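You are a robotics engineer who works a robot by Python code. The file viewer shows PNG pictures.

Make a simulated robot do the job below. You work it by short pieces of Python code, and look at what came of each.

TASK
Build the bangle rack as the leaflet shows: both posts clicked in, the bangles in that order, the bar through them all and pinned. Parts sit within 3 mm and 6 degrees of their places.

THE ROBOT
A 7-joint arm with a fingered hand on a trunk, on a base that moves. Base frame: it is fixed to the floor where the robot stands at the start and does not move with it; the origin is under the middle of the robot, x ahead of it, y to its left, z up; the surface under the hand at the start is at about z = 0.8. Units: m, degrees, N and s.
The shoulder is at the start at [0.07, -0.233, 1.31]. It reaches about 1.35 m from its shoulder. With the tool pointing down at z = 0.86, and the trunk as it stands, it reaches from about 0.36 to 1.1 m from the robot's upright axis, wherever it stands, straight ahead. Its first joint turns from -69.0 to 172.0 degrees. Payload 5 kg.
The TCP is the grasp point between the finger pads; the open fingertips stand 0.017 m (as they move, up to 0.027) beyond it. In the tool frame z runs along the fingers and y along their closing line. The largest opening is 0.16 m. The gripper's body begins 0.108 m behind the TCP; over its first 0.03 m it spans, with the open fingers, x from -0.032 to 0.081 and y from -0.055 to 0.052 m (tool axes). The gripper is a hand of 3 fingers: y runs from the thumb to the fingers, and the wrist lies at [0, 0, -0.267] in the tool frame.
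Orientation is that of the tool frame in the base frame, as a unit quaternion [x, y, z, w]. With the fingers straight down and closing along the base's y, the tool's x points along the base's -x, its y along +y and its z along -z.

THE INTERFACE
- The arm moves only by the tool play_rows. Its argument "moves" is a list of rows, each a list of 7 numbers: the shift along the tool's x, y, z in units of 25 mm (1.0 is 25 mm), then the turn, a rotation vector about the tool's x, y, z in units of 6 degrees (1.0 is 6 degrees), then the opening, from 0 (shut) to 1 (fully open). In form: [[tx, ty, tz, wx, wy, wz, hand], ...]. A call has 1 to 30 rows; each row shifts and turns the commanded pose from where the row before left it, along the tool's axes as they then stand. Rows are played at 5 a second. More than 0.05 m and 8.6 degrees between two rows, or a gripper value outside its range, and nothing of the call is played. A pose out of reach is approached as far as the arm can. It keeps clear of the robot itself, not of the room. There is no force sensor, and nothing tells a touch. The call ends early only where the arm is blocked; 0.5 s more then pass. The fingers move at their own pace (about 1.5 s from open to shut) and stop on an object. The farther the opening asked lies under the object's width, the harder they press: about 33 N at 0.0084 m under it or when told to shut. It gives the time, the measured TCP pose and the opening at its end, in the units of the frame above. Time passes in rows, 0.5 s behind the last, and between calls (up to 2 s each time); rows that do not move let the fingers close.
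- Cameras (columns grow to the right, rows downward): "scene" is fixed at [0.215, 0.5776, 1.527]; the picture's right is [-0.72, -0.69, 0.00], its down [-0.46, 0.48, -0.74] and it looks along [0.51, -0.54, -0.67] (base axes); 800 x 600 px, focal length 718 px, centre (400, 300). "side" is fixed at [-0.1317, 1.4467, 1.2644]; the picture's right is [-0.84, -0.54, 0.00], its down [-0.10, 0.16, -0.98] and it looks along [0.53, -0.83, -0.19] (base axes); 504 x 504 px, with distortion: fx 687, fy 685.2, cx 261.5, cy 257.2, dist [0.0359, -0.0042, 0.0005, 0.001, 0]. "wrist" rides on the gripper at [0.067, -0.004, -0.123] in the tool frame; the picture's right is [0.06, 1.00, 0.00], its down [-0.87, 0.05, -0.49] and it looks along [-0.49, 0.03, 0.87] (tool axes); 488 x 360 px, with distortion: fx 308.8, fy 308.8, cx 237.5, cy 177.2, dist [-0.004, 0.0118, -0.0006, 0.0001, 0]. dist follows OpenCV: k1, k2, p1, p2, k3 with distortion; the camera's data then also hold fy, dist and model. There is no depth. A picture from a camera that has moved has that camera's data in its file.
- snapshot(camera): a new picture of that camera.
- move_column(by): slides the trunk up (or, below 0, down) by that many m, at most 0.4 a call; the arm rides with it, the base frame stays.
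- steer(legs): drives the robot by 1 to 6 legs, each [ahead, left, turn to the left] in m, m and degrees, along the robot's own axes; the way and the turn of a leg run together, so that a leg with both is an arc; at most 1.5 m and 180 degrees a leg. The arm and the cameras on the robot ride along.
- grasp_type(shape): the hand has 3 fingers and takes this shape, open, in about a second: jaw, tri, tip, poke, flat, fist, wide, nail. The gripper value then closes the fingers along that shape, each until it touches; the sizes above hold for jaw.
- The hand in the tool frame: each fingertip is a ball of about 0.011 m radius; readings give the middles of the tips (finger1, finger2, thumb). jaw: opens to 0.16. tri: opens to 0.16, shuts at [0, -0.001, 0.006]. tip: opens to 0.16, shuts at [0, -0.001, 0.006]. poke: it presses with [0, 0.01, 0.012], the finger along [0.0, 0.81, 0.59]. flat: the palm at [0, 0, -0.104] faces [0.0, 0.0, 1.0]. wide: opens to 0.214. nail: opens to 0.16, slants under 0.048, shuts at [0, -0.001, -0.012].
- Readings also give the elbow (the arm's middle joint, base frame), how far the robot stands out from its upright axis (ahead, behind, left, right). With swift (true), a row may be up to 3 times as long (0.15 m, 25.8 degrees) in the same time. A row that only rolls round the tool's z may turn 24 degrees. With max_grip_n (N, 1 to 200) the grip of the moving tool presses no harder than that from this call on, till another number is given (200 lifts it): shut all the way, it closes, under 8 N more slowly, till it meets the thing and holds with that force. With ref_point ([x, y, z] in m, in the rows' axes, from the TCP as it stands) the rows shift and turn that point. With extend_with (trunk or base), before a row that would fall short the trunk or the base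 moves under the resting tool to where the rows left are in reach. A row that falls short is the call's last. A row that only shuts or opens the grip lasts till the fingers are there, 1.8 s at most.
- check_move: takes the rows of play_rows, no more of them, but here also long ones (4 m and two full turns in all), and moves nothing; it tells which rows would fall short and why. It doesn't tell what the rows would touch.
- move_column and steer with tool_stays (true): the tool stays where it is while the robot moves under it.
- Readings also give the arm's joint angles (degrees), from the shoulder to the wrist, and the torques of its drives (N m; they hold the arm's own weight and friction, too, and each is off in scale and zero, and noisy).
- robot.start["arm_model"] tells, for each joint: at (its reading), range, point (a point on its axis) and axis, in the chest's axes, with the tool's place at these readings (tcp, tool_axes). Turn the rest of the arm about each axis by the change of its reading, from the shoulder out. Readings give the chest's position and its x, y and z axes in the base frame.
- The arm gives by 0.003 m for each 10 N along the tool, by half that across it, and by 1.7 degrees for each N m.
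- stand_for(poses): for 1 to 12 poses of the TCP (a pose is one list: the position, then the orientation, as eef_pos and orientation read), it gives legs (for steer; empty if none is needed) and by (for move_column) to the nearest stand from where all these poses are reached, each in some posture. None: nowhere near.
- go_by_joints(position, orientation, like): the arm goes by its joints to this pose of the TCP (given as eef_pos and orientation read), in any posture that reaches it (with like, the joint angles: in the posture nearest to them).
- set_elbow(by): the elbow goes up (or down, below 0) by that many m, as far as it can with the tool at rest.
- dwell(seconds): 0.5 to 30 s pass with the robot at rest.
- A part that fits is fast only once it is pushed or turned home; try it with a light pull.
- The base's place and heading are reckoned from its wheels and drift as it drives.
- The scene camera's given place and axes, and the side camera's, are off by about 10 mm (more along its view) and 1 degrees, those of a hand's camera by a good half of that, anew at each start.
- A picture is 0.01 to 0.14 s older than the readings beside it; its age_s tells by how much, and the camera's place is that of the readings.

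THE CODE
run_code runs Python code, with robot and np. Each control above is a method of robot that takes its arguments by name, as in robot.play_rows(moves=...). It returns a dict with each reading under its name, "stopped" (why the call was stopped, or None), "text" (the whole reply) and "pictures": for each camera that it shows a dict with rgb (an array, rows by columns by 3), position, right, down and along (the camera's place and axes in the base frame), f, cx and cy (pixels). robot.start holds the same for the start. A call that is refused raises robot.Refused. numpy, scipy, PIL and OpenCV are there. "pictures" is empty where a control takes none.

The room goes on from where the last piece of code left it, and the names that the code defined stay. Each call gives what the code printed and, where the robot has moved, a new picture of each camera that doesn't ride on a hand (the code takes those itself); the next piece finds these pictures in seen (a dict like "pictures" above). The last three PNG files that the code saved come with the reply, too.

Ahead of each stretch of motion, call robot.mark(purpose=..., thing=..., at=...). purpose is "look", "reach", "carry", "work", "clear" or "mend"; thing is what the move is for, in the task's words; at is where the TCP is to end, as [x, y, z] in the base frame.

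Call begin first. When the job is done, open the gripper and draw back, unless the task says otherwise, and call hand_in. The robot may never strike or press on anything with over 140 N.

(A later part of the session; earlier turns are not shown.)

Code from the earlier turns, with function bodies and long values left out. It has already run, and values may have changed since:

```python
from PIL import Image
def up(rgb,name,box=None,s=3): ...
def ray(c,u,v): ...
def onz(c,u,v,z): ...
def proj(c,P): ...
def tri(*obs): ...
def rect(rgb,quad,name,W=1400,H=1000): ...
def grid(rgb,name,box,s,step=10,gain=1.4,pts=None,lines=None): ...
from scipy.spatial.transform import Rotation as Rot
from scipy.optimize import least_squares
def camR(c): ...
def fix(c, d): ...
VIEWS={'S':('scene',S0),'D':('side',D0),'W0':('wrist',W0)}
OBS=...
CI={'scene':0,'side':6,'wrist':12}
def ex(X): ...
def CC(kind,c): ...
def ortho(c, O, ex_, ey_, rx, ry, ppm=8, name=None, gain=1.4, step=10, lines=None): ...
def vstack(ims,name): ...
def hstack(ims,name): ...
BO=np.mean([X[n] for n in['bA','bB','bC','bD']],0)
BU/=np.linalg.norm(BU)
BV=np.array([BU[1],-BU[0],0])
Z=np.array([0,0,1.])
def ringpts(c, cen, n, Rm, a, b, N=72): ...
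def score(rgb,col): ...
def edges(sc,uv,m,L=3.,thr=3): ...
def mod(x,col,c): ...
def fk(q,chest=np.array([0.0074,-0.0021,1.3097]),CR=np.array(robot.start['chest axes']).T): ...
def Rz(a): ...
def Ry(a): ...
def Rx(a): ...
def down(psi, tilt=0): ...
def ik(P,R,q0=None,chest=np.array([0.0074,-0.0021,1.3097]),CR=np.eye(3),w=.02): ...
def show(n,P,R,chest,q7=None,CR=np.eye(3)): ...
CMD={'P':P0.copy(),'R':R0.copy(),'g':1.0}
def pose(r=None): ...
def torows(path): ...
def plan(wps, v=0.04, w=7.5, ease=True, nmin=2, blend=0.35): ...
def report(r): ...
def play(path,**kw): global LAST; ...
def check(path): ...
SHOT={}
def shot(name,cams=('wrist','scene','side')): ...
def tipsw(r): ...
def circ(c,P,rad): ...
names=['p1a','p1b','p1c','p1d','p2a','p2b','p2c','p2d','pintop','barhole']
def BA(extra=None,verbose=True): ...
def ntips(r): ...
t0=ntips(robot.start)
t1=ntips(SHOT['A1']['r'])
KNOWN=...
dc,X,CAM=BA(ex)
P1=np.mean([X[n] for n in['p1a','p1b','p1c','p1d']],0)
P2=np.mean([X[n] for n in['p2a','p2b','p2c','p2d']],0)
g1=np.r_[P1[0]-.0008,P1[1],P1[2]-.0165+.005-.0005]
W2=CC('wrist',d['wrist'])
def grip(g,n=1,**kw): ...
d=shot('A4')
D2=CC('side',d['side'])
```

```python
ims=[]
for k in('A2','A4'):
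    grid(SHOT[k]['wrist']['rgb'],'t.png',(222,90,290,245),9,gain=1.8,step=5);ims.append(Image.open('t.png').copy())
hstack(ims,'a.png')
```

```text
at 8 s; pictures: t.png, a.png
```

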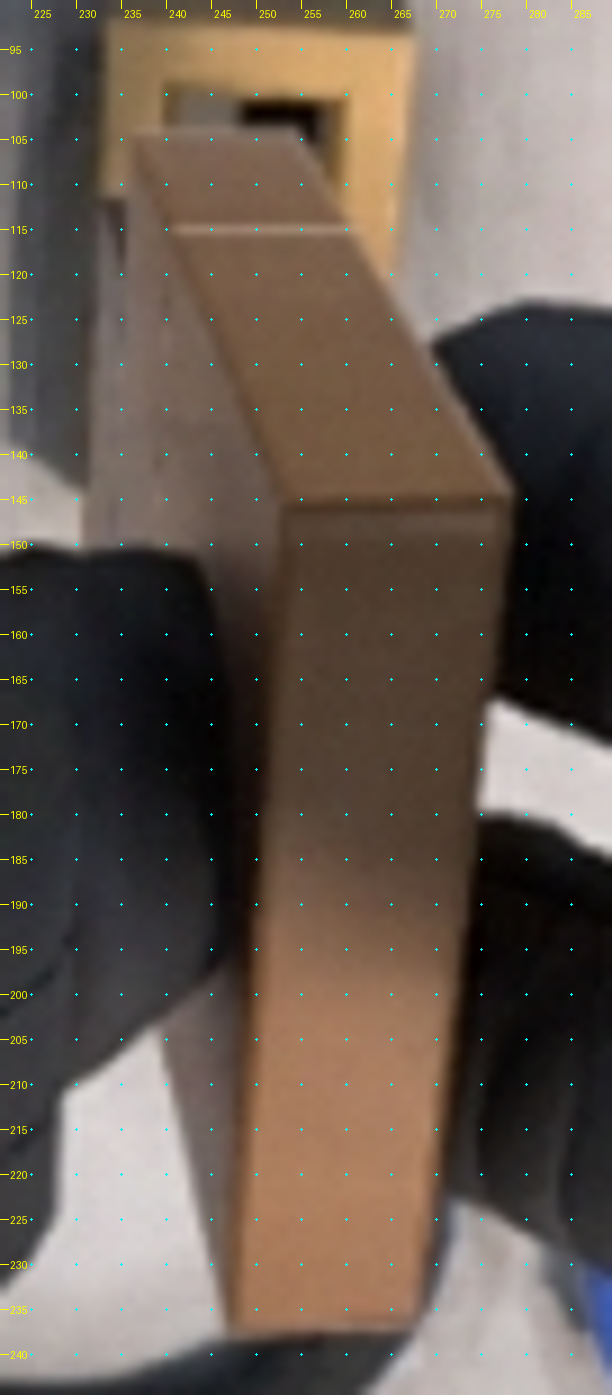

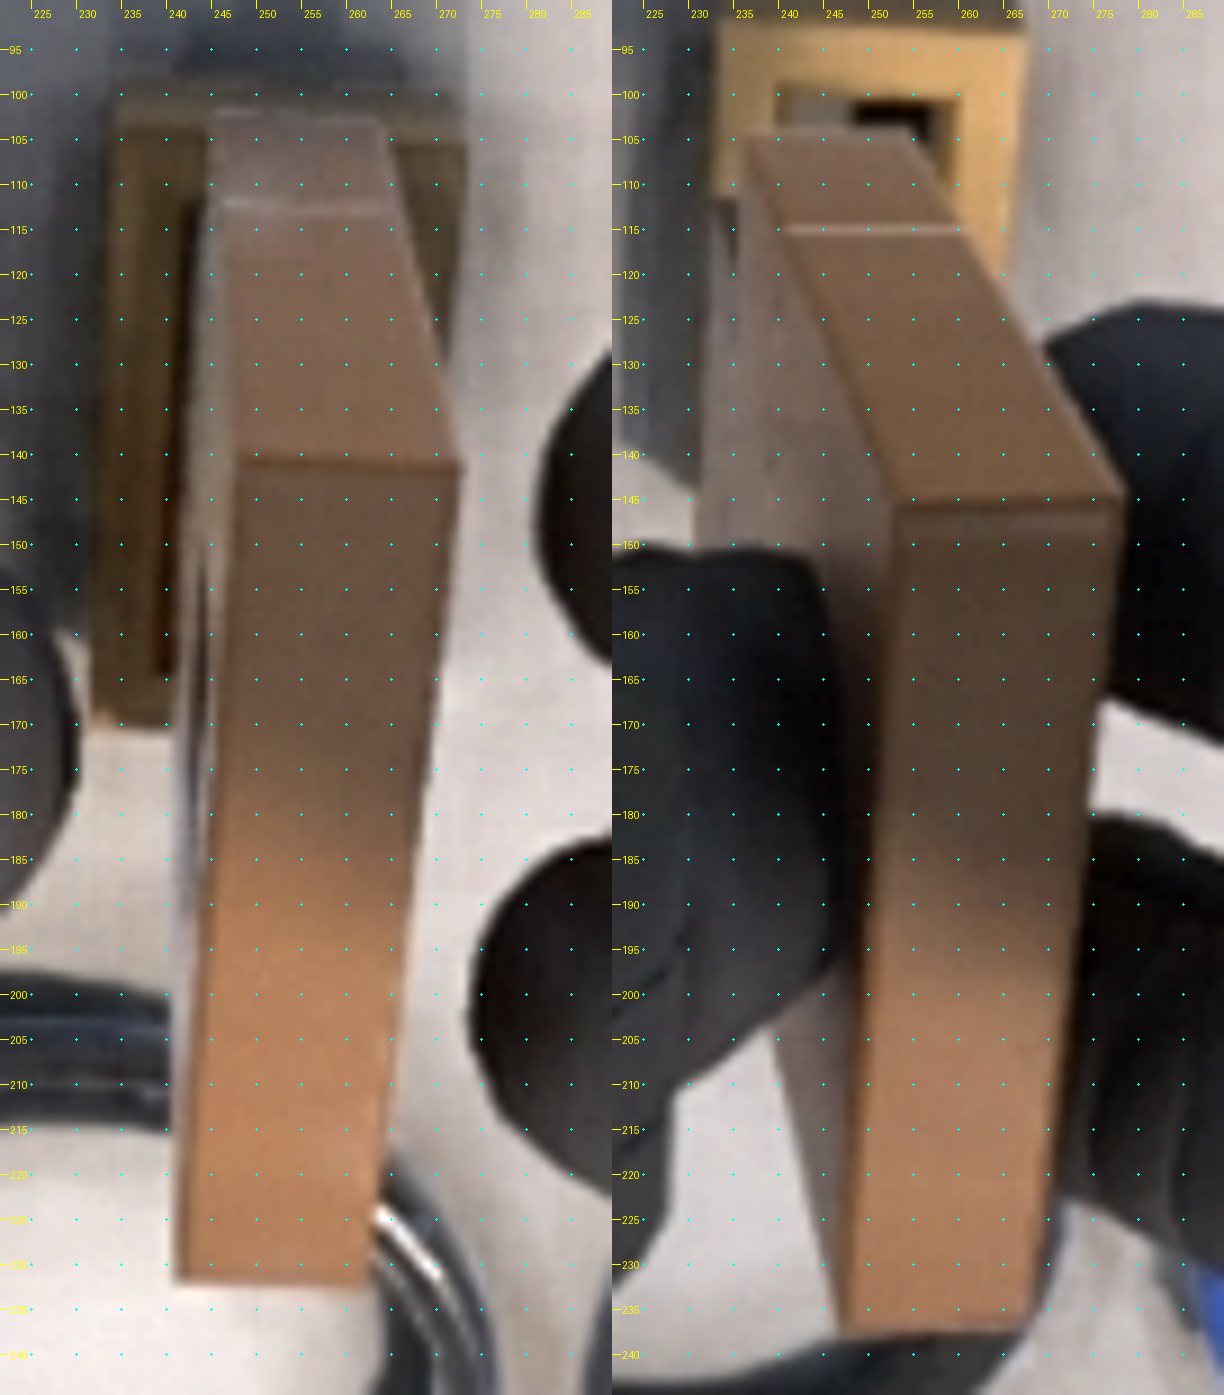

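```python
VIEWS['W2']=('wrist',SHOT['A2']['wrist'])
for n,uv in {'p1a':(240.8,232.2),'p1b':(247.6,140.7),'p1c':(272.9,141.6),'p1d':(262,232.7),'p2b':(114,133),'p2c':(139.6,134)}.items(): OBS[n]['W2']=uv
t2=ntips(SHOT['A2']['r'])
KNOWN+=[(t2[0],{'W2':(304,146.5)}),(t2[1],{'W2':(294.5,203)}),(t2[2],{'W2':(207.5,170.5)})]
dc,X,CAM=BA(ex);print(dc.reshape(3,6))
def toolcam(d):
    c=CC('wrist',d['wrist']);p,R=pose(d['r']);c=dict(c)
    c['position']=R.T@(c['position']-p)
    for k in('right','down','along'):c[k]=R.T@c[k]
    return c
for k in('A1','A2','A4'): c=toolcam(SHOT[k]);print(c['position'],c['along'])
def postmodel(hs=.036,hh=.053,w=.0227,t=.005):
    return np.array([[w,-t,0],[w,t,0],[-w,-t,0],[-w,t,0],[w,-t,hs],[w,t,hs],[w,-t,hh],[w,t,hh]])
def pnp(c,M,uv,x0):
    f=lambda x:(proj(c,M@Rot.from_rotvec(x[3:]).as_matrix().T+x[:3])-np.array(uv)).ravel()
    s=least_squares(f,x0,x_scale=1e-3);print('pos mm',(s.x[:3]*1e3).round(1),'rot',np.degrees(s.x[3:]).round(2),'rms',np.std(s.fun).round(2));return s.x[:3],Rot.from_rotvec(s.x[3:]).as_matrix()
uvA2=[(247.6,140.7),(272.9,141.6),(240.8,232.2),(262,232.7),(246,111.9),(265.3,112.8),(245.2,101.7),(263.4,102.5)]
uvA4=[(252.7,146.2),(278.3,145.2),(246.6,237.8),(267.7,237.3),(240.5,115),(260.5,115),(235.7,104),(254,103.8)]
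TC=toolcam(SHOT['A2'])
for hs,hh in((.036,.053),(.035,.053),(.035,.054)):
    pnp(TC,postmodel(hs,hh),uvA2,np.r_[0,0,-.011,0,0,0]);hp,hR=pnp(TC,postmodel(hs,hh),uvA4,np.r_[0,0,-.011,0,0,0])
for n in['bA','bB','bC','bD','p1a','p1b','p1c','p1d']: print(n,X[n])
```

```text
p1a S [-0.2  1.2]
p2b S [ 0.3 -1. ]
tip W0 [ 1.2 -3.2]
tip W0 [-0.2 -3.2]
tip W0 [-0.9 -1.3]
tip W1 [2.1 2.2]
tip W1 [2.7 2.3]
tip W1 [-2.4  3.4]
tip W2 [ 0.2 -1.4]
tip W2 [ 0.5 -2.5]
tip W2 [-1.5  0. ]
view corr {'W0': [-0.2, 0.1, -0.0, -0.4, -0.7, 0.5], 'W1': [0.4, -0.0, 0.3, 0.2, 0.7, 0.3], 'W2': [-0.4, 0.2, 0.0, -0.2, -0.4, -0.4]}
[[-0.0064  0.0019  0.0028 -0.0058 -0.0037 -0.    ]
 [ 0.002   0.0077  0.0068 -0.0016  0.0094  0.0104]
 [-0.0066 -0.0036 -0.0002 -0.0035 -0.0064  0.0037]]
[ 0.0714 -0.0117 -0.122 ] [-0.4948  0.0228  0.8687]
[ 0.0694 -0.0113 -0.1222] [-0.4933  0.0254  0.8695]
[ 0.0706 -0.0099 -0.1215] [-0.4949  0.0249  0.8686]
pos mm [  0.2  -0.1 -11. ] rot [-0.02  0.11 -0.2 ] rms 0.28
pos mm [ -0.2   2.1 -14. ] rot [ 7.44  0.38 -1.01] rms 0.29
pos mm [  0.3  -0.1 -11.2] rot [ 0.    0.2  -0.22] rms 0.31
pos mm [ -0.1   2.1 -14.3] rot [ 7.49  0.46 -1.06] rms 0.26
pos mm [  0.3  -0.1 -11.1] rot [-0.05 -0.01 -0.21] rms 0.35
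pos mm [ -0.1   2.1 -14.1] rot [ 7.37  0.25 -1.05] rms 0.3
bA [0.6479 0.0556 0.8244]
bB [0.5676 0.0354 0.8244]
bC [ 0.6142 -0.157   0.8243]
bD [ 0.6958 -0.139   0.8244]
p1a [0.8133 0.3189 0.8715]
p1b [0.8155 0.2734 0.8713]
p1c [0.8057 0.2729 0.8712]
p1d [0.8035 0.3186 0.8713]
at 8 s; pictures: none, as the robot has not moved
```

```python
def baseframe():
    global BO,BU,BV
    BO=np.mean([X[n] for n in['bA','bB','bC','bD']],0)
    BU=X['bA']+X['bB']-X['bC']-X['bD'];BU[2]=0;BU/=np.linalg.norm(BU);BV=np.array([BU[1],-BU[0],0])
    print(BO,np.degrees(np.arctan2(BU[1],BU[0])))
baseframe()
PSI=np.degrees(np.arctan2(BU[1],BU[0]))+90
hp,hR=pnp(TC,postmodel(),uvA4,np.r_[0,0,-.011,0,0,0])
def toolfor(Pobj,Robj,hp,hR):
    R=Robj@hR.T;return Pobj-R@hp,R
ph,Rh=toolfor(BO+BU*.082+Z*(.053+.022),down(PSI),hp,hR)
print(ph)
wps=[(CMD['P']+[-.02,-.02,.04],down(104),0),(ph+[.02,.03,.03],Rz(-10)@Rh,0),(ph,Rh,0)]
path=plan(wps);check(path)
r=play(path)
d=shot('A5');W5=CC('wrist',d['wrist'])
def baselines(O,U,V):
    L=[]
    def rc(u,hu,hv): return np.array([O+U*(u+a*hu)+V*b*hv for a,b in((-1,-1),(1,-1),(1,1),(-1,1),(-1,-1))])
    L.append(rc(0,.1,.0418))
    for u in(-.082,.082):L.append(rc(u,.0055,.0155))
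    for i in range(6):L.append(rc((i-2.5)*.023,.0055,.0297))
    return L
grid(W5['rgb'],'a.png',(100,0,488,280),4,gain=1.5,lines=[proj(W5,l) for l in baselines(BO,BU,BV)])
S5=CC('scene',d['scene'])
grid(S5['rgb'],'b.png',(430,255,565,390),8,lines=[proj(S5,l) for l in baselines(BO,BU,BV)])
```

```text
[ 0.6314 -0.0513  0.8244] 103.7300042590433
pos mm [ -0.2   2.1 -14. ] rot [ 7.44  0.38 -1.01] rms 0.29
[0.612  0.0287 0.8852]
16 every row is in reach
fingertips at the last pose, as now bent (base frame): [[0.629, 0.02, 0.883], [0.6, 0.012, 0.883], [0.61, 0.038, 0.882]]
t 12.5 stopped None pos [0.6116 0.0287 0.8882] err mm [-0.4 -0.   3. ] rot err [-0.27  0.12 -0.3 ] w 0.0038
  q [116.6, 3.0, -131.0, 115.4, -52.3, 9.9, -87.6] tq [51.02, 6.61, 15.24, -4.66, -1.18, 0.41, -0.16] tips [[0.0151, 0.0118, 0.0058], [-0.0156, 0.012, 0.0059], [0.0003, -0.0095, 0.0045]] elbow [0.5851, -0.2345, 1.5409] chest [0.0063, -0.0023, 1.3095]
at 13 s; pictures: scene, side, a.png, b.png
```

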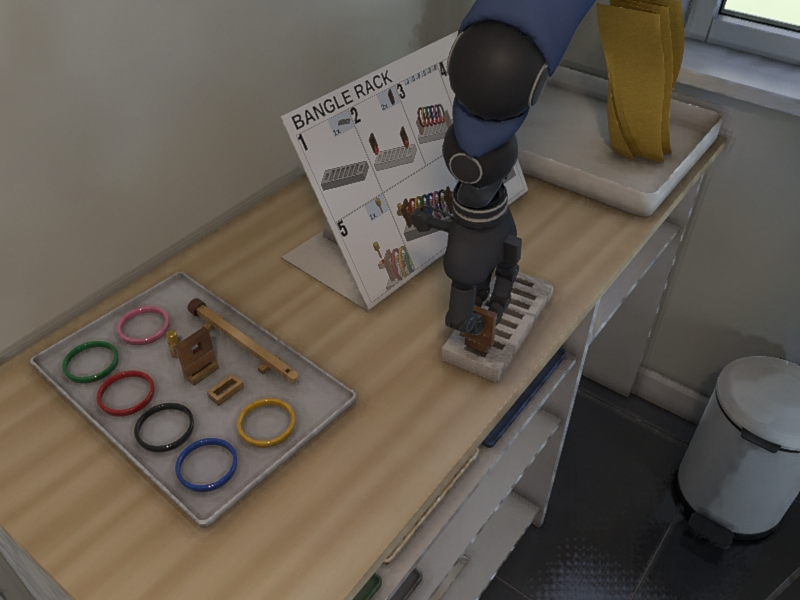

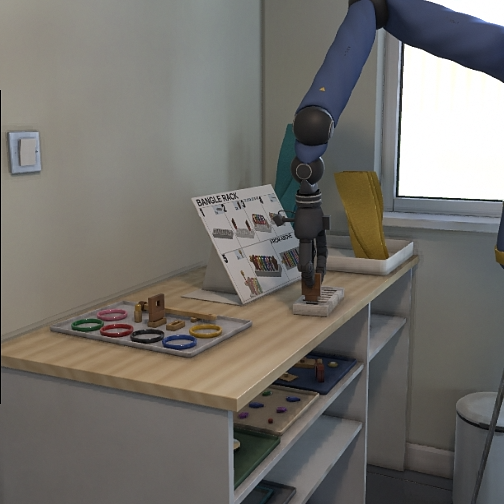

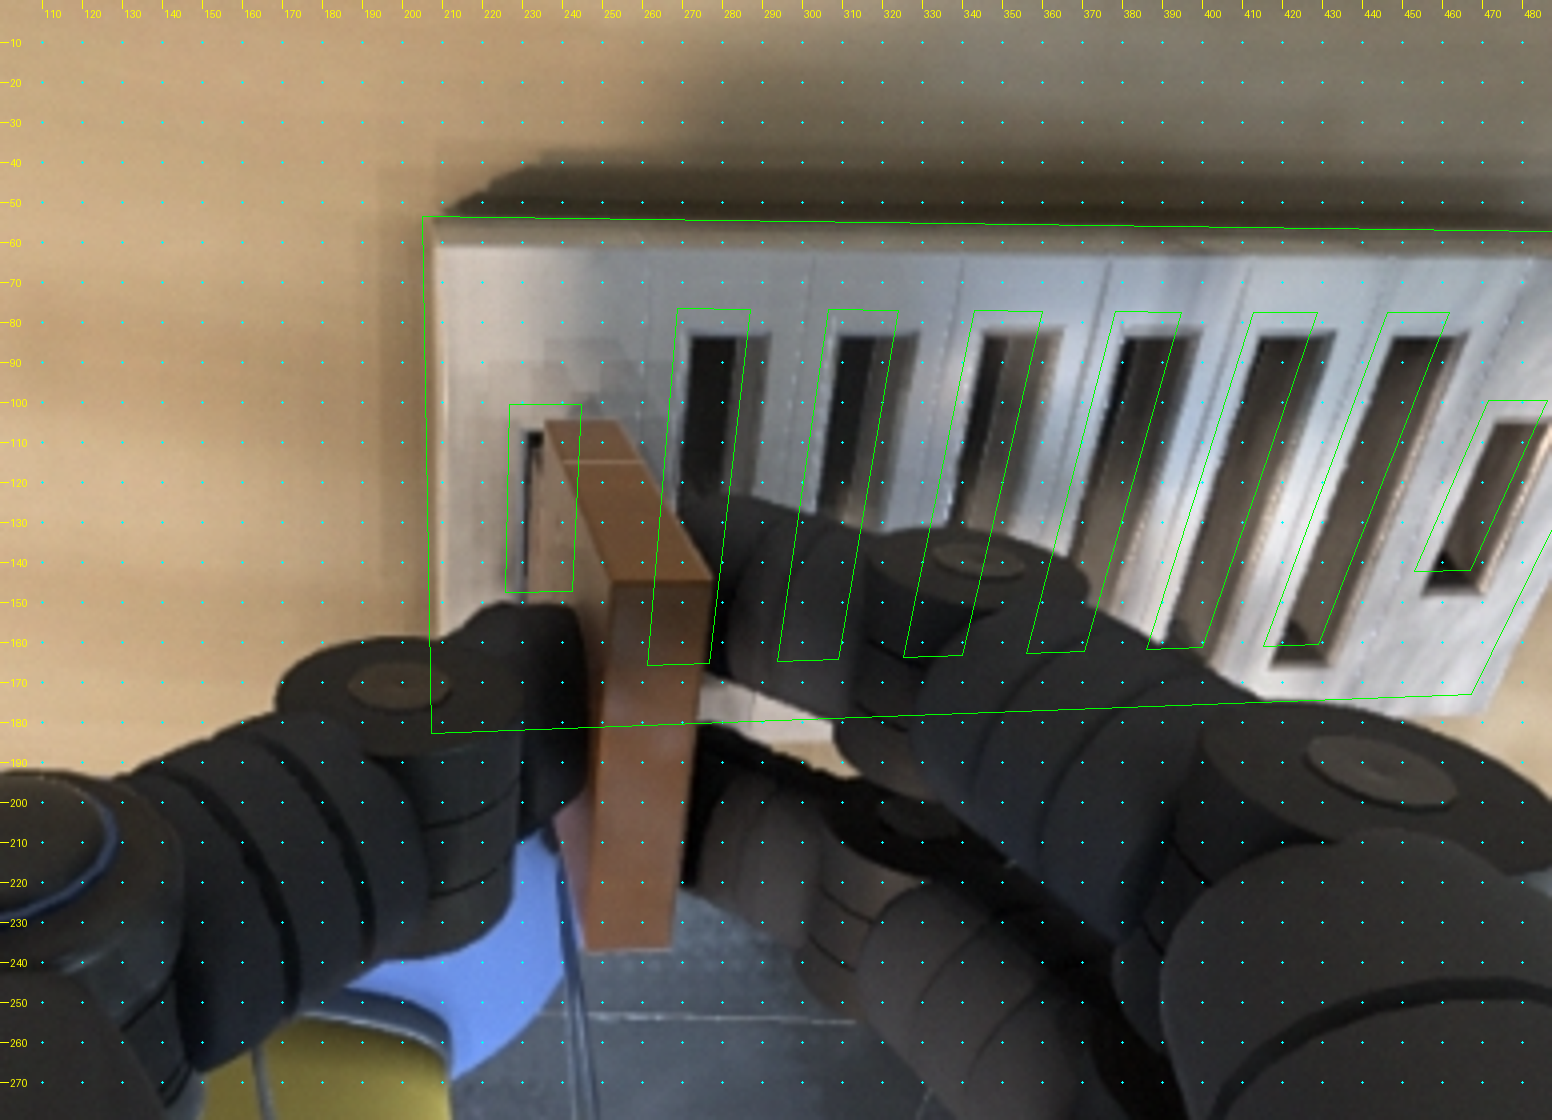

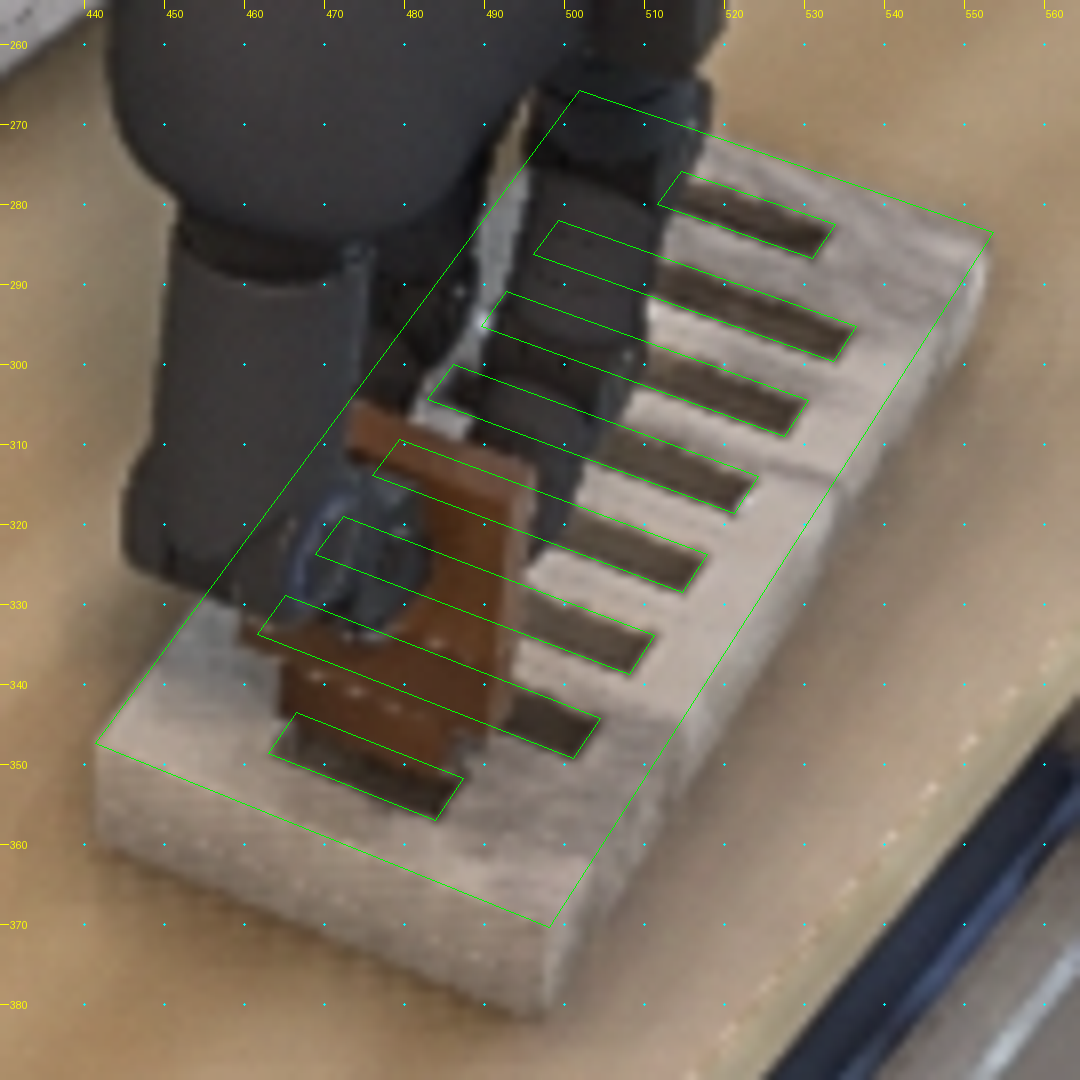

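```python
grid(W5['rgb'],'a.png',(200,50,350,190),10,gain=1.5,step=5)
grid(W5['rgb'],'b.png',(340,50,488,190),10,gain=1.5,step=5)
D5=CC('side',d['side'])
grid(D5['rgb'],'c.png',(280,260,350,325),16,step=5,lines=[proj(D5,baselines(BO,BU,BV)[i]) for i in(0,2)])
```

```text
at 13 s; pictures: a.png, b.png, c.png
```

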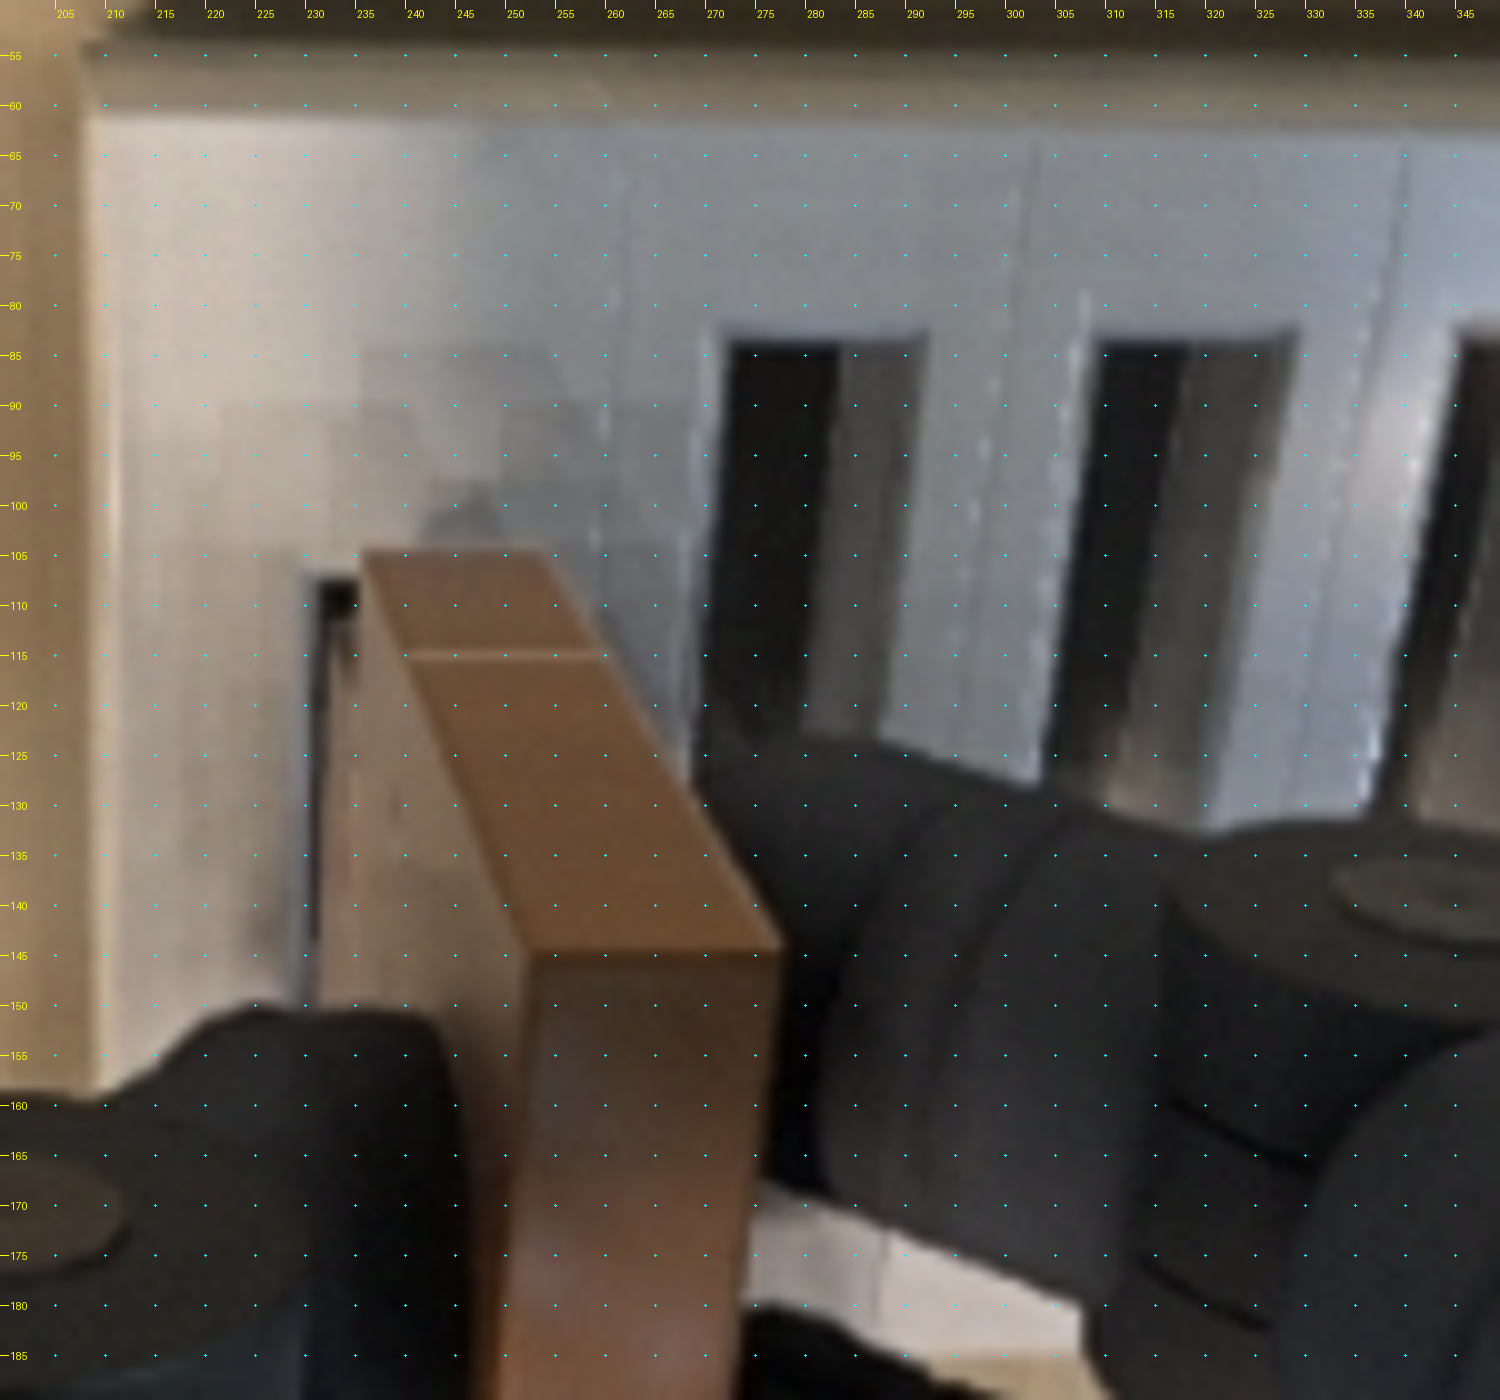

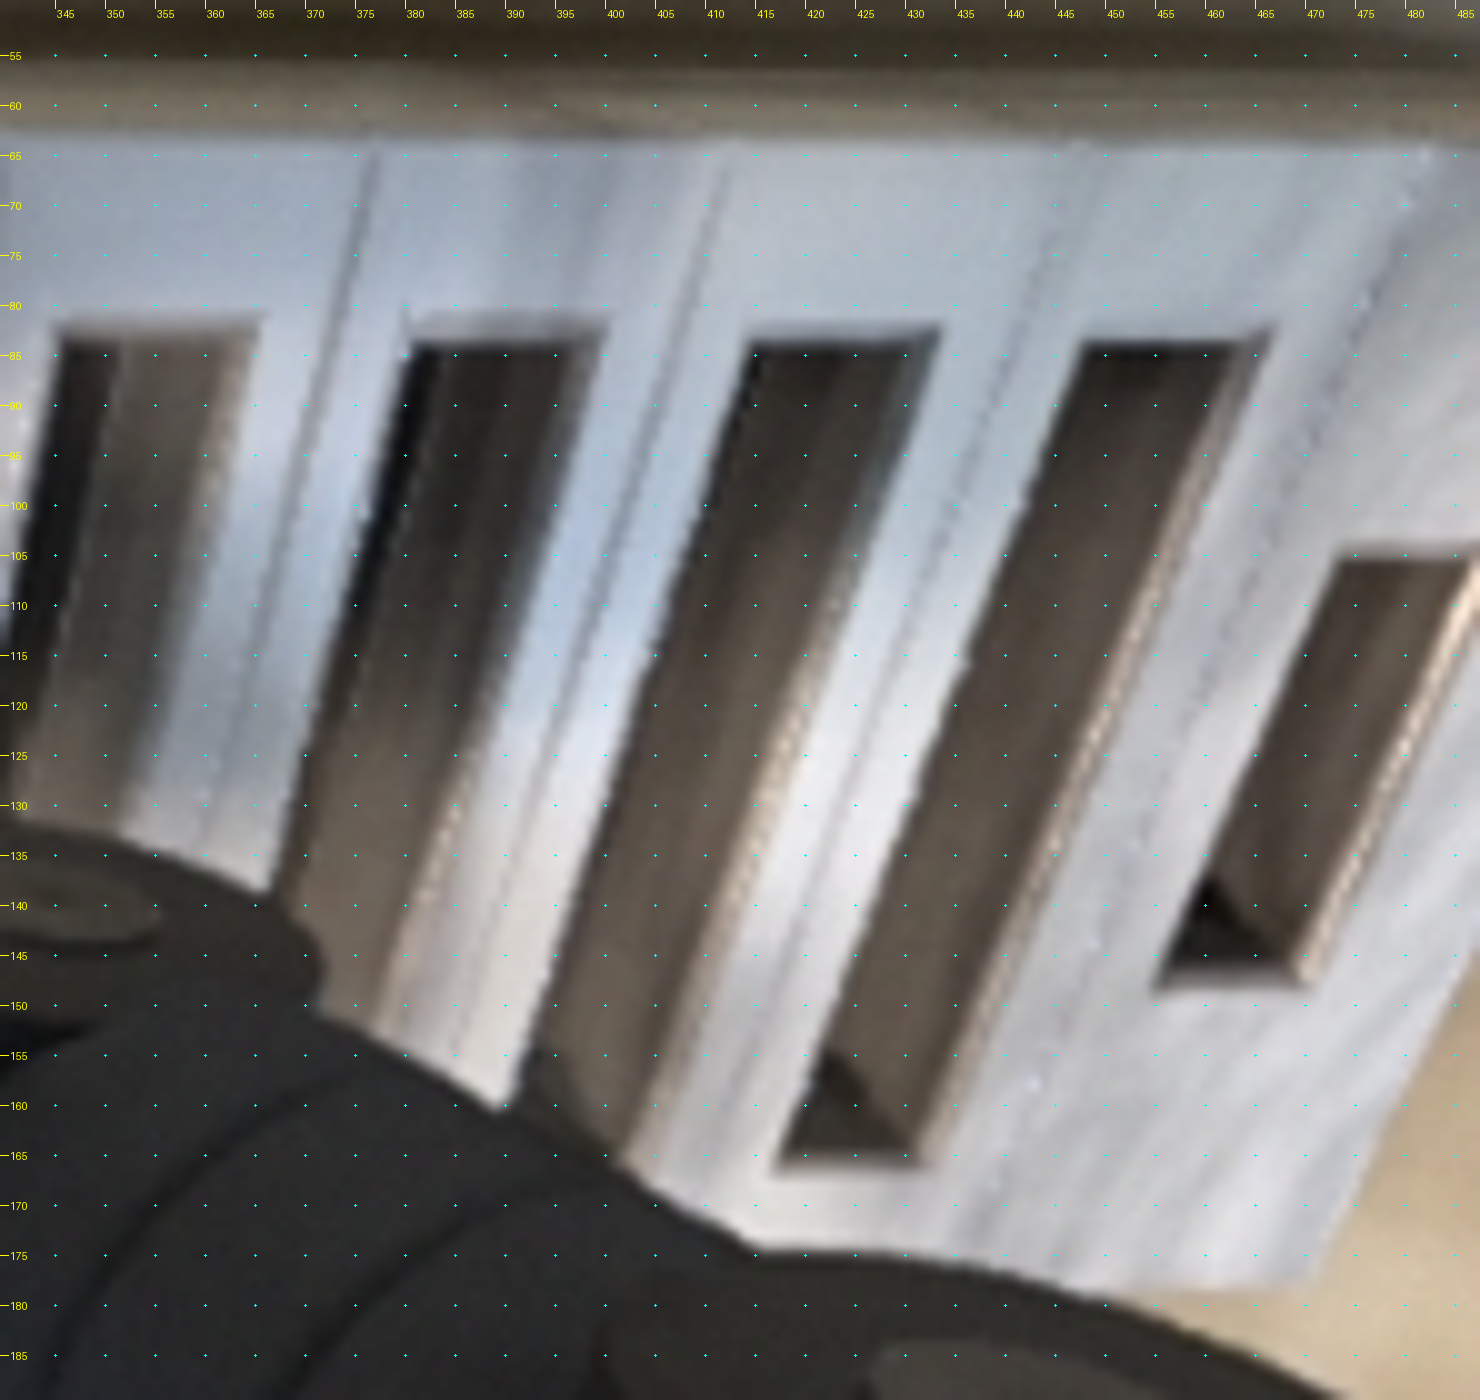

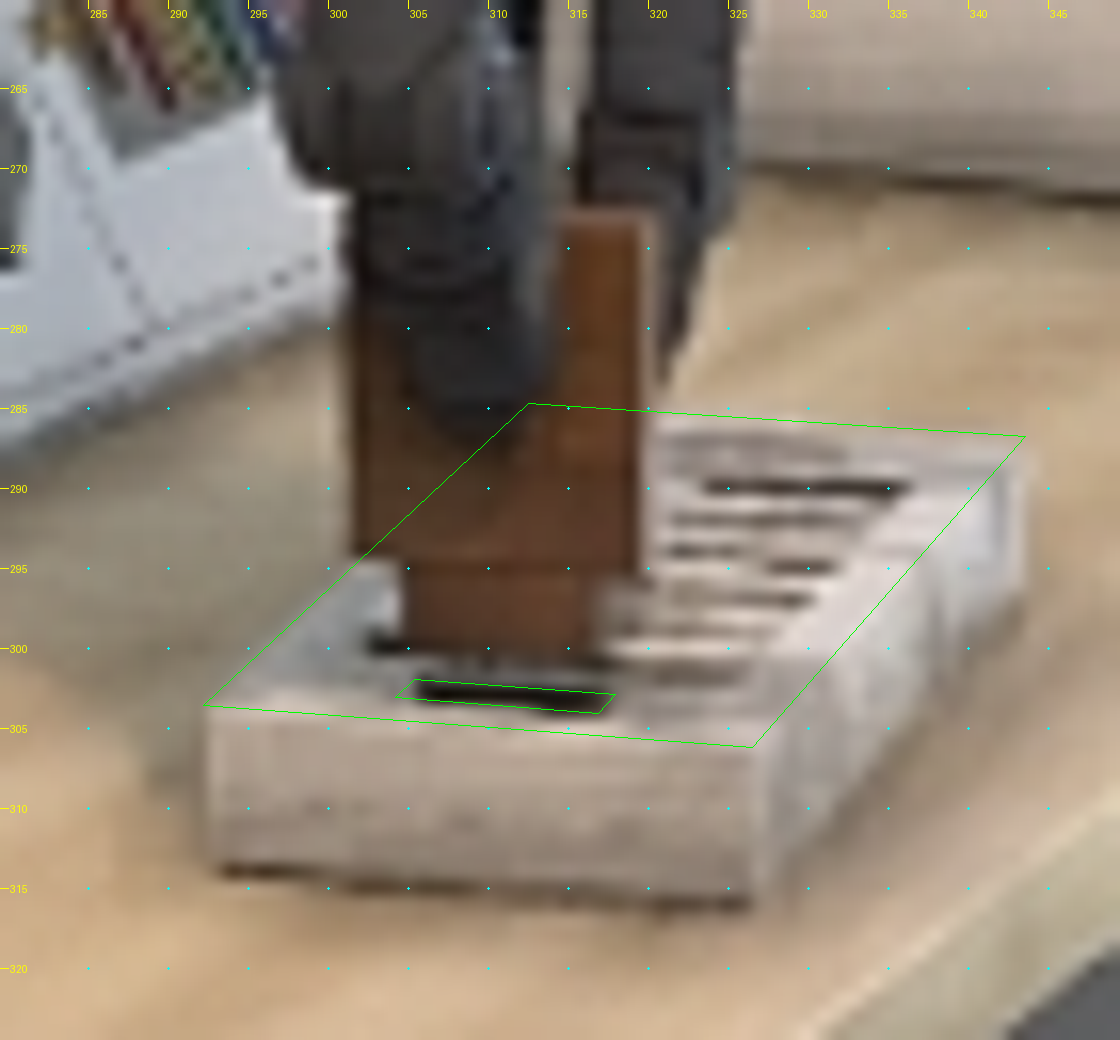

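```python
def bpts(spec,hw=.0063,hl=.0307,pl=.0163,pu=.082,pit=.023,L=.100,Wd=.0418):
    # base frame: x=BV, y=BU, z up
    o=[]
    for k,su,sv in spec:
        if k=='c': o.append([sv*Wd,su*L,0])
        elif k in('P','N'): o.append([sv*pl,(pu if k=='P' else -pu)+su*hw,0])
        else: o.append([sv*hl,(2.5-k)*pit+su*hw,0])
    return np.array(o)
B5={('c',1,1):(210.7,61.3),('c',-1,-1):(470.7,178.3),(0,1,1):(270.3,81.7),(0,-1,1):(292.5,81.8),(1,1,1):(308,81.7),(1,-1,1):(329.5,81.8),(2,1,1):(344.5,81.5),(2,-1,1):(366,81.5),(3,1,1):(380,81.5),(3,-1,1):(400.7,81.7),(4,1,1):(414,81.8),(4,-1,1):(434,82),(5,1,1):(447.5,82),(5,-1,1):(467.2,82),(5,1,-1):(416.7,167),(5,-1,-1):(433.3,167),('N',1,1):(473.3,103.8),('N',1,-1):(454.6,148.8),('N',-1,-1):(471.2,148.8),('P',1,1):(229.5,106)}
def wcam(P,R,rgb=None):
    c=dict(TC);c['position']=P+R@TC['position']
    for k in('right','down','along'):c[k]=R@TC[k]
    if rgb is not None:c['rgb']=rgb
    return c
Wc=wcam(CMD['P'],CMD['R'],d['wrist']['rgb'])
x0=np.r_[BO,0,0,np.radians(PSI-180)]
bp,bR=pnp(Wc,bpts(B5),list(B5.values()),x0)
print((proj(Wc,bpts(B5)@bR.T+bp)-np.array(list(B5.values()))).round(1).T)
def f(x,fixtilt=True):
    return np.r_[(proj(Wc,bpts(B5,*x[6:])@Rot.from_rotvec(x[3:6]).as_matrix().T+x[:3])-np.array(list(B5.values()))).ravel(),(x[10]-.023)*1e5,x[3:5]/.005*.3]
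s=least_squares(f,np.r_[x0,.0063,.0307,.0163,.082,.023,.1,.0418],x_scale=1e-3);print(s.x*1e3,np.degrees(s.x[3:6]),np.std(s.fun))
BS=s.x[6:].copy();bp2,bR2=s.x[:3],Rot.from_rotvec(s.x[3:6]).as_matrix()
uvA5=[(252.3,145.4),(277.7,144.7),(246,237.3),(267.2,236.8),(240.3,115),(260.3,115),(235.6,104.3),(253.7,104.2)]
hp,hR=pnp(TC,postmodel(),uvA5,np.r_[0,0,-.011,0,0,0])
ten=CMD['P']+CMD['R']@(hp+hR@[0,0,.065])
for b,Rb in((bp,bR),(bp2,bR2)):
    print('tenon end in base frame (v,u,z)',Rb.T@(ten-b)*1e3,'post rot',np.degrees(Rot.from_matrix(Rb.T@CMD['R']@hR@down(180).T).as_rotvec()))
```

```text
pos mm [630.3 -52.6 822.7] rot [-0.21  0.29 14.09] rms 0.56
[[-0.9  0.3  1.1 -0.4  0.9 -0.6  0.7 -1.3  0.5 -1.2  0.9 -0.7  0.9 -0.8  0.4 -0.5  0.6  0.4 -0.4  0.2]
 [-0.3 -0.2 -0.2 -0.2 -0.  -0.   0.3  0.4  0.4  0.3  0.2 -0.  -0.  -0.   0.3 -0.2  0.2 -0.2 -0.6 -0.3]]
[630.2647 -52.6182 822.6867  -4.6685   4.1163 247.5194   6.7782  30.8242  16.4591  81.8205  23.      99.4984  41.9014] [-0.2675  0.2358 14.1818] 0.23895040435405873
pos mm [ -0.2   2.  -13.5] rot [ 7.35 -0.   -0.86] rms 0.27
tenon end in base frame (v,u,z) [ 1.3202 82.9929 11.435 ] post rot [ 0.094   0.0638 -0.5369]
tenon end in base frame (v,u,z) [ 1.5418 83.0282 11.5295] post rot [ 0.1544  0.1072 -0.6277]
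at 13 s; pictures: none, as the robot has not moved
```

```python
BO=bp2.copy();PSI=194.1;BU=Rz(PSI-180)@[0,1,0];BV=Rz(PSI-180)@[1,0,0]
Rn=Rz(.5)@CMD['R'];pn=CMD['P']-BV*.0013-BU*.0009
Pin1=pn.copy()
r=play([(pn-Z*.003,Rn,0),(pn-Z*.007,Rn,0),(pn-Z*.011,Rn,0),(pn-Z*.015,Rn,0),(pn-Z*.018,Rn,0)])
d=shot('A6')
def look(k,wbox=(200,50,330,250),sbox=(440,285,520,385),dbox=(285,262,345,322)):
    d=SHOT[k];ims=[]
    for c,b in(('wrist',wbox),('scene',sbox),('side',dbox)):
        s=800/(b[3]-b[1]);grid(d[c]['rgb'],'/tmp/t.png',b,s,gain=1.6,step=10);ims.append(Image.open('/tmp/t.png').copy())
    hstack(ims,'a.png')
look('A6')
```

```text
t 13.9 stopped None pos [0.6111 0.0278 0.8691] err mm [0.2 0.3 1.9] rot err [ 0.22 -0.13 -0.21] w 0.0038
  q [114.1, 3.7, -130.5, 115.1, -53.4, 7.5, -88.6] tq [53.86, 5.67, 18.26, -4.93, -1.07, -0.19, -0.06] tips [[0.0151, 0.0118, 0.0058], [-0.0156, 0.012, 0.0059], [0.0003, -0.0095, 0.0045]] elbow [0.5949, -0.241, 1.5181] chest [0.0068, -0.0028, 1.3096]
at 14 s; pictures: scene, side, t.png, a.png
```

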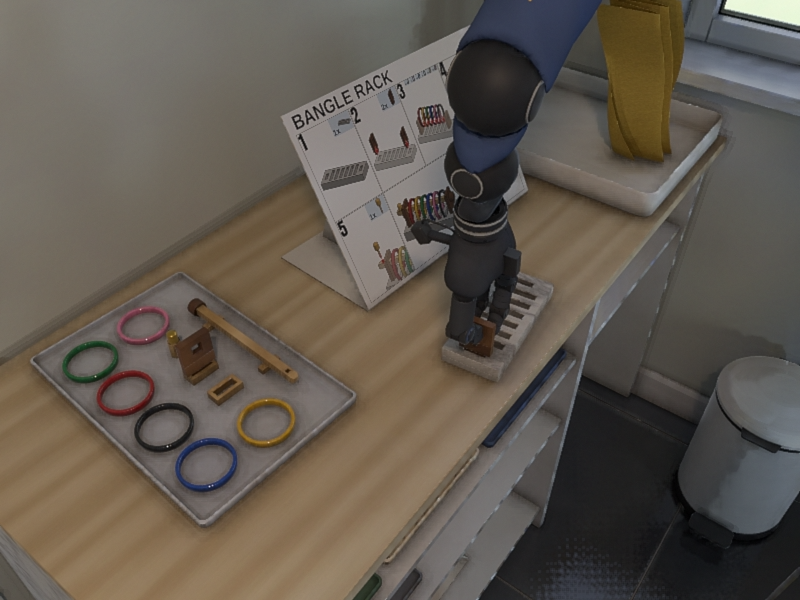

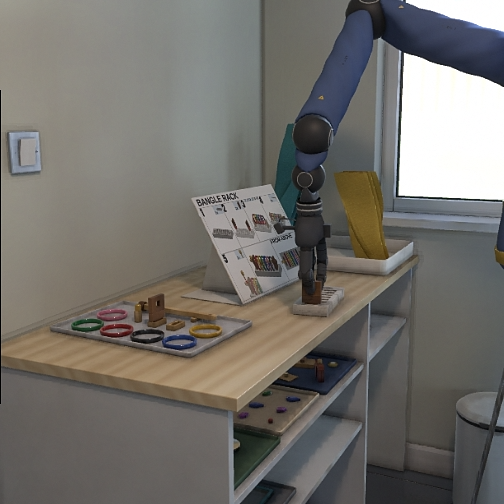

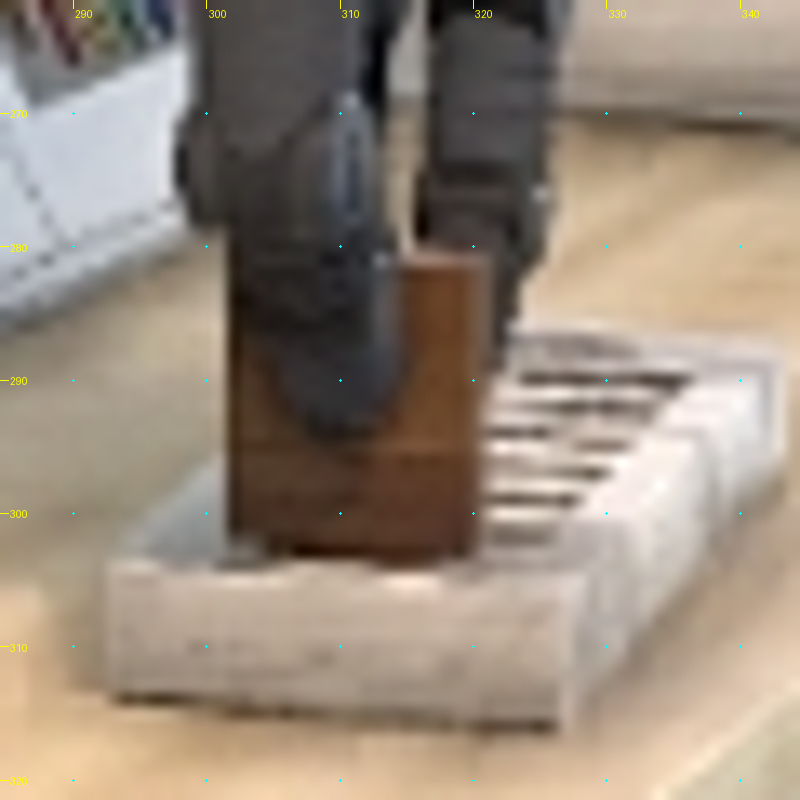

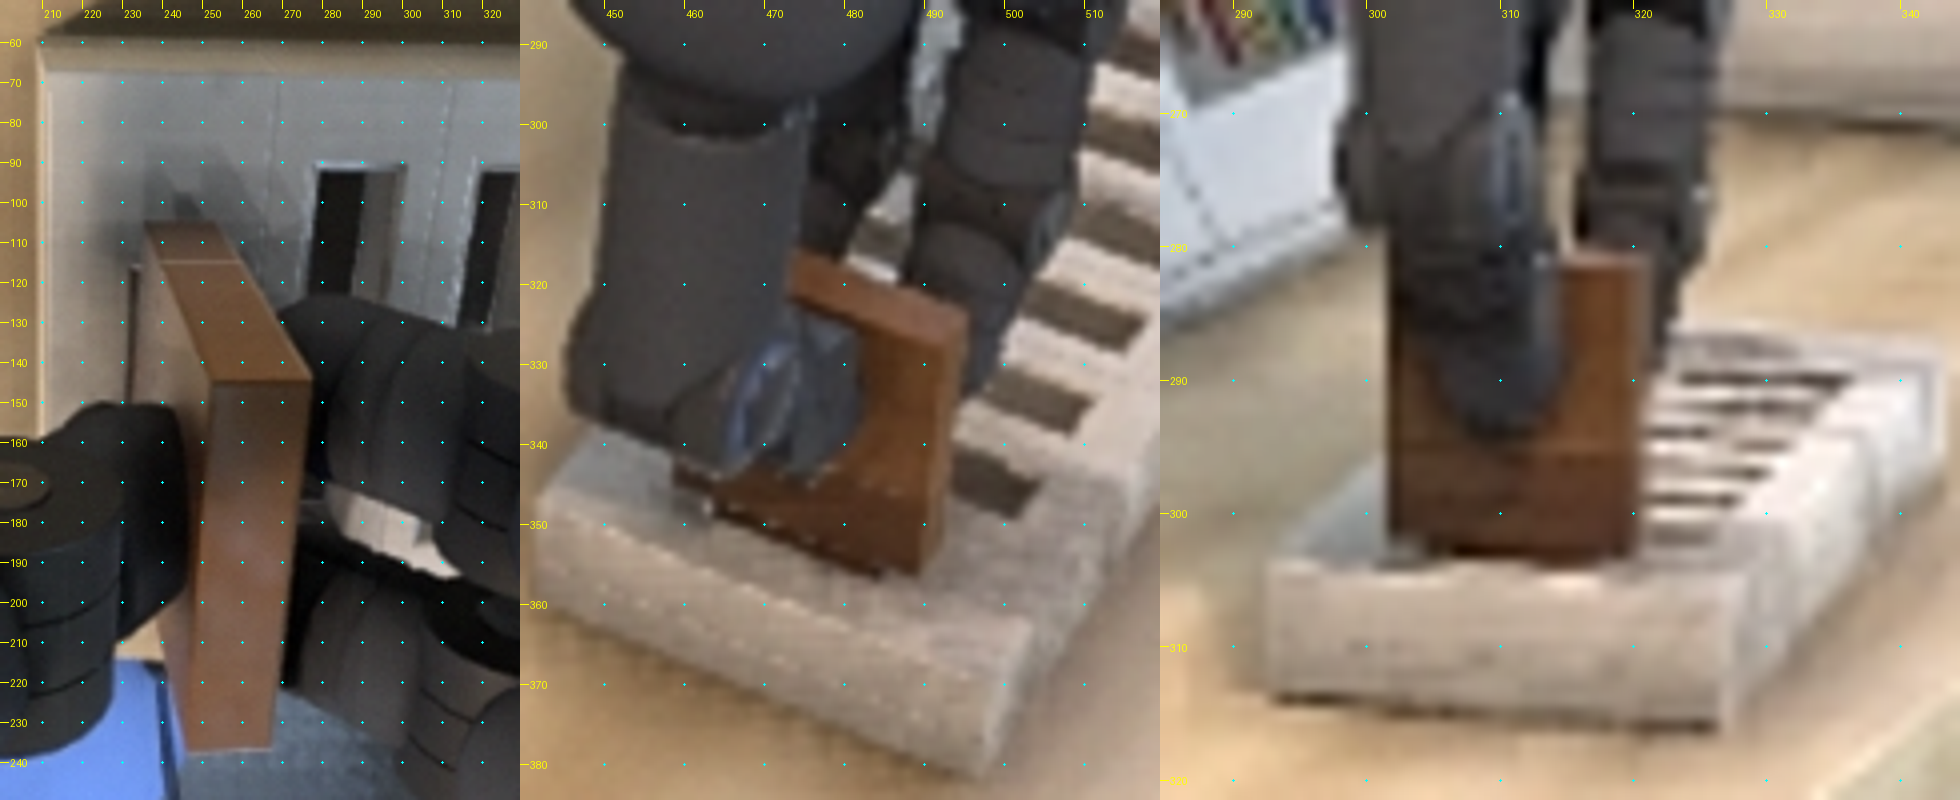

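```python
def force(r,r0):
    # rough contact force on the tool (N) from the change of joint torques
    q=np.array(r['joint angles']);J=np.zeros((3,7));p0=fk(q)[0]
    for i in range(7):
        dq=q.copy();dq[i]+=.01;J[:,i]=(fk(dq)[0]-p0)/np.radians(.01)
    dt=np.array(r['joint torques'])-np.array(r0['joint torques']);wt=1/np.array([2.5,1.2,1.3,1.2,.3,.4,.3])
    return -np.linalg.lstsq(J.T*wt[:,None],dt*wt,rcond=None)[0].round(1)
robot.mark(purpose='work',thing='first post',at=[float(v) for v in Pin1-Z*.0235])
r=play([(Pin1-Z*z,Rn,0) for z in(.021,.024,.027,.029,.031)])
print(force(r,SHOT['A6']['r']))
d=shot('A7');look('A7')
```

```text
t 15.0 stopped None pos [0.6113 0.0268 0.866 ] err mm [ 0.4 -0.7 11.8] rot err [ 0.13 -0.37 -0.18] w 0.0043
  q [113.6, 3.6, -130.6, 114.8, -53.4, 7.0, -88.7] tq [38.05, 4.24, 9.16, -5.81, 0.51, -0.86, -0.01] tips [[0.0151, 0.0118, 0.0058], [-0.0149, 0.0133, 0.0062], [-0.0004, -0.0094, 0.0024]] elbow [0.5931, -0.2406, 1.5138] chest [0.0044, -0.0027, 1.3109]
[-3.7 -0.8 32.2]
at 15 s; pictures: scene, side, t.png, a.png
```

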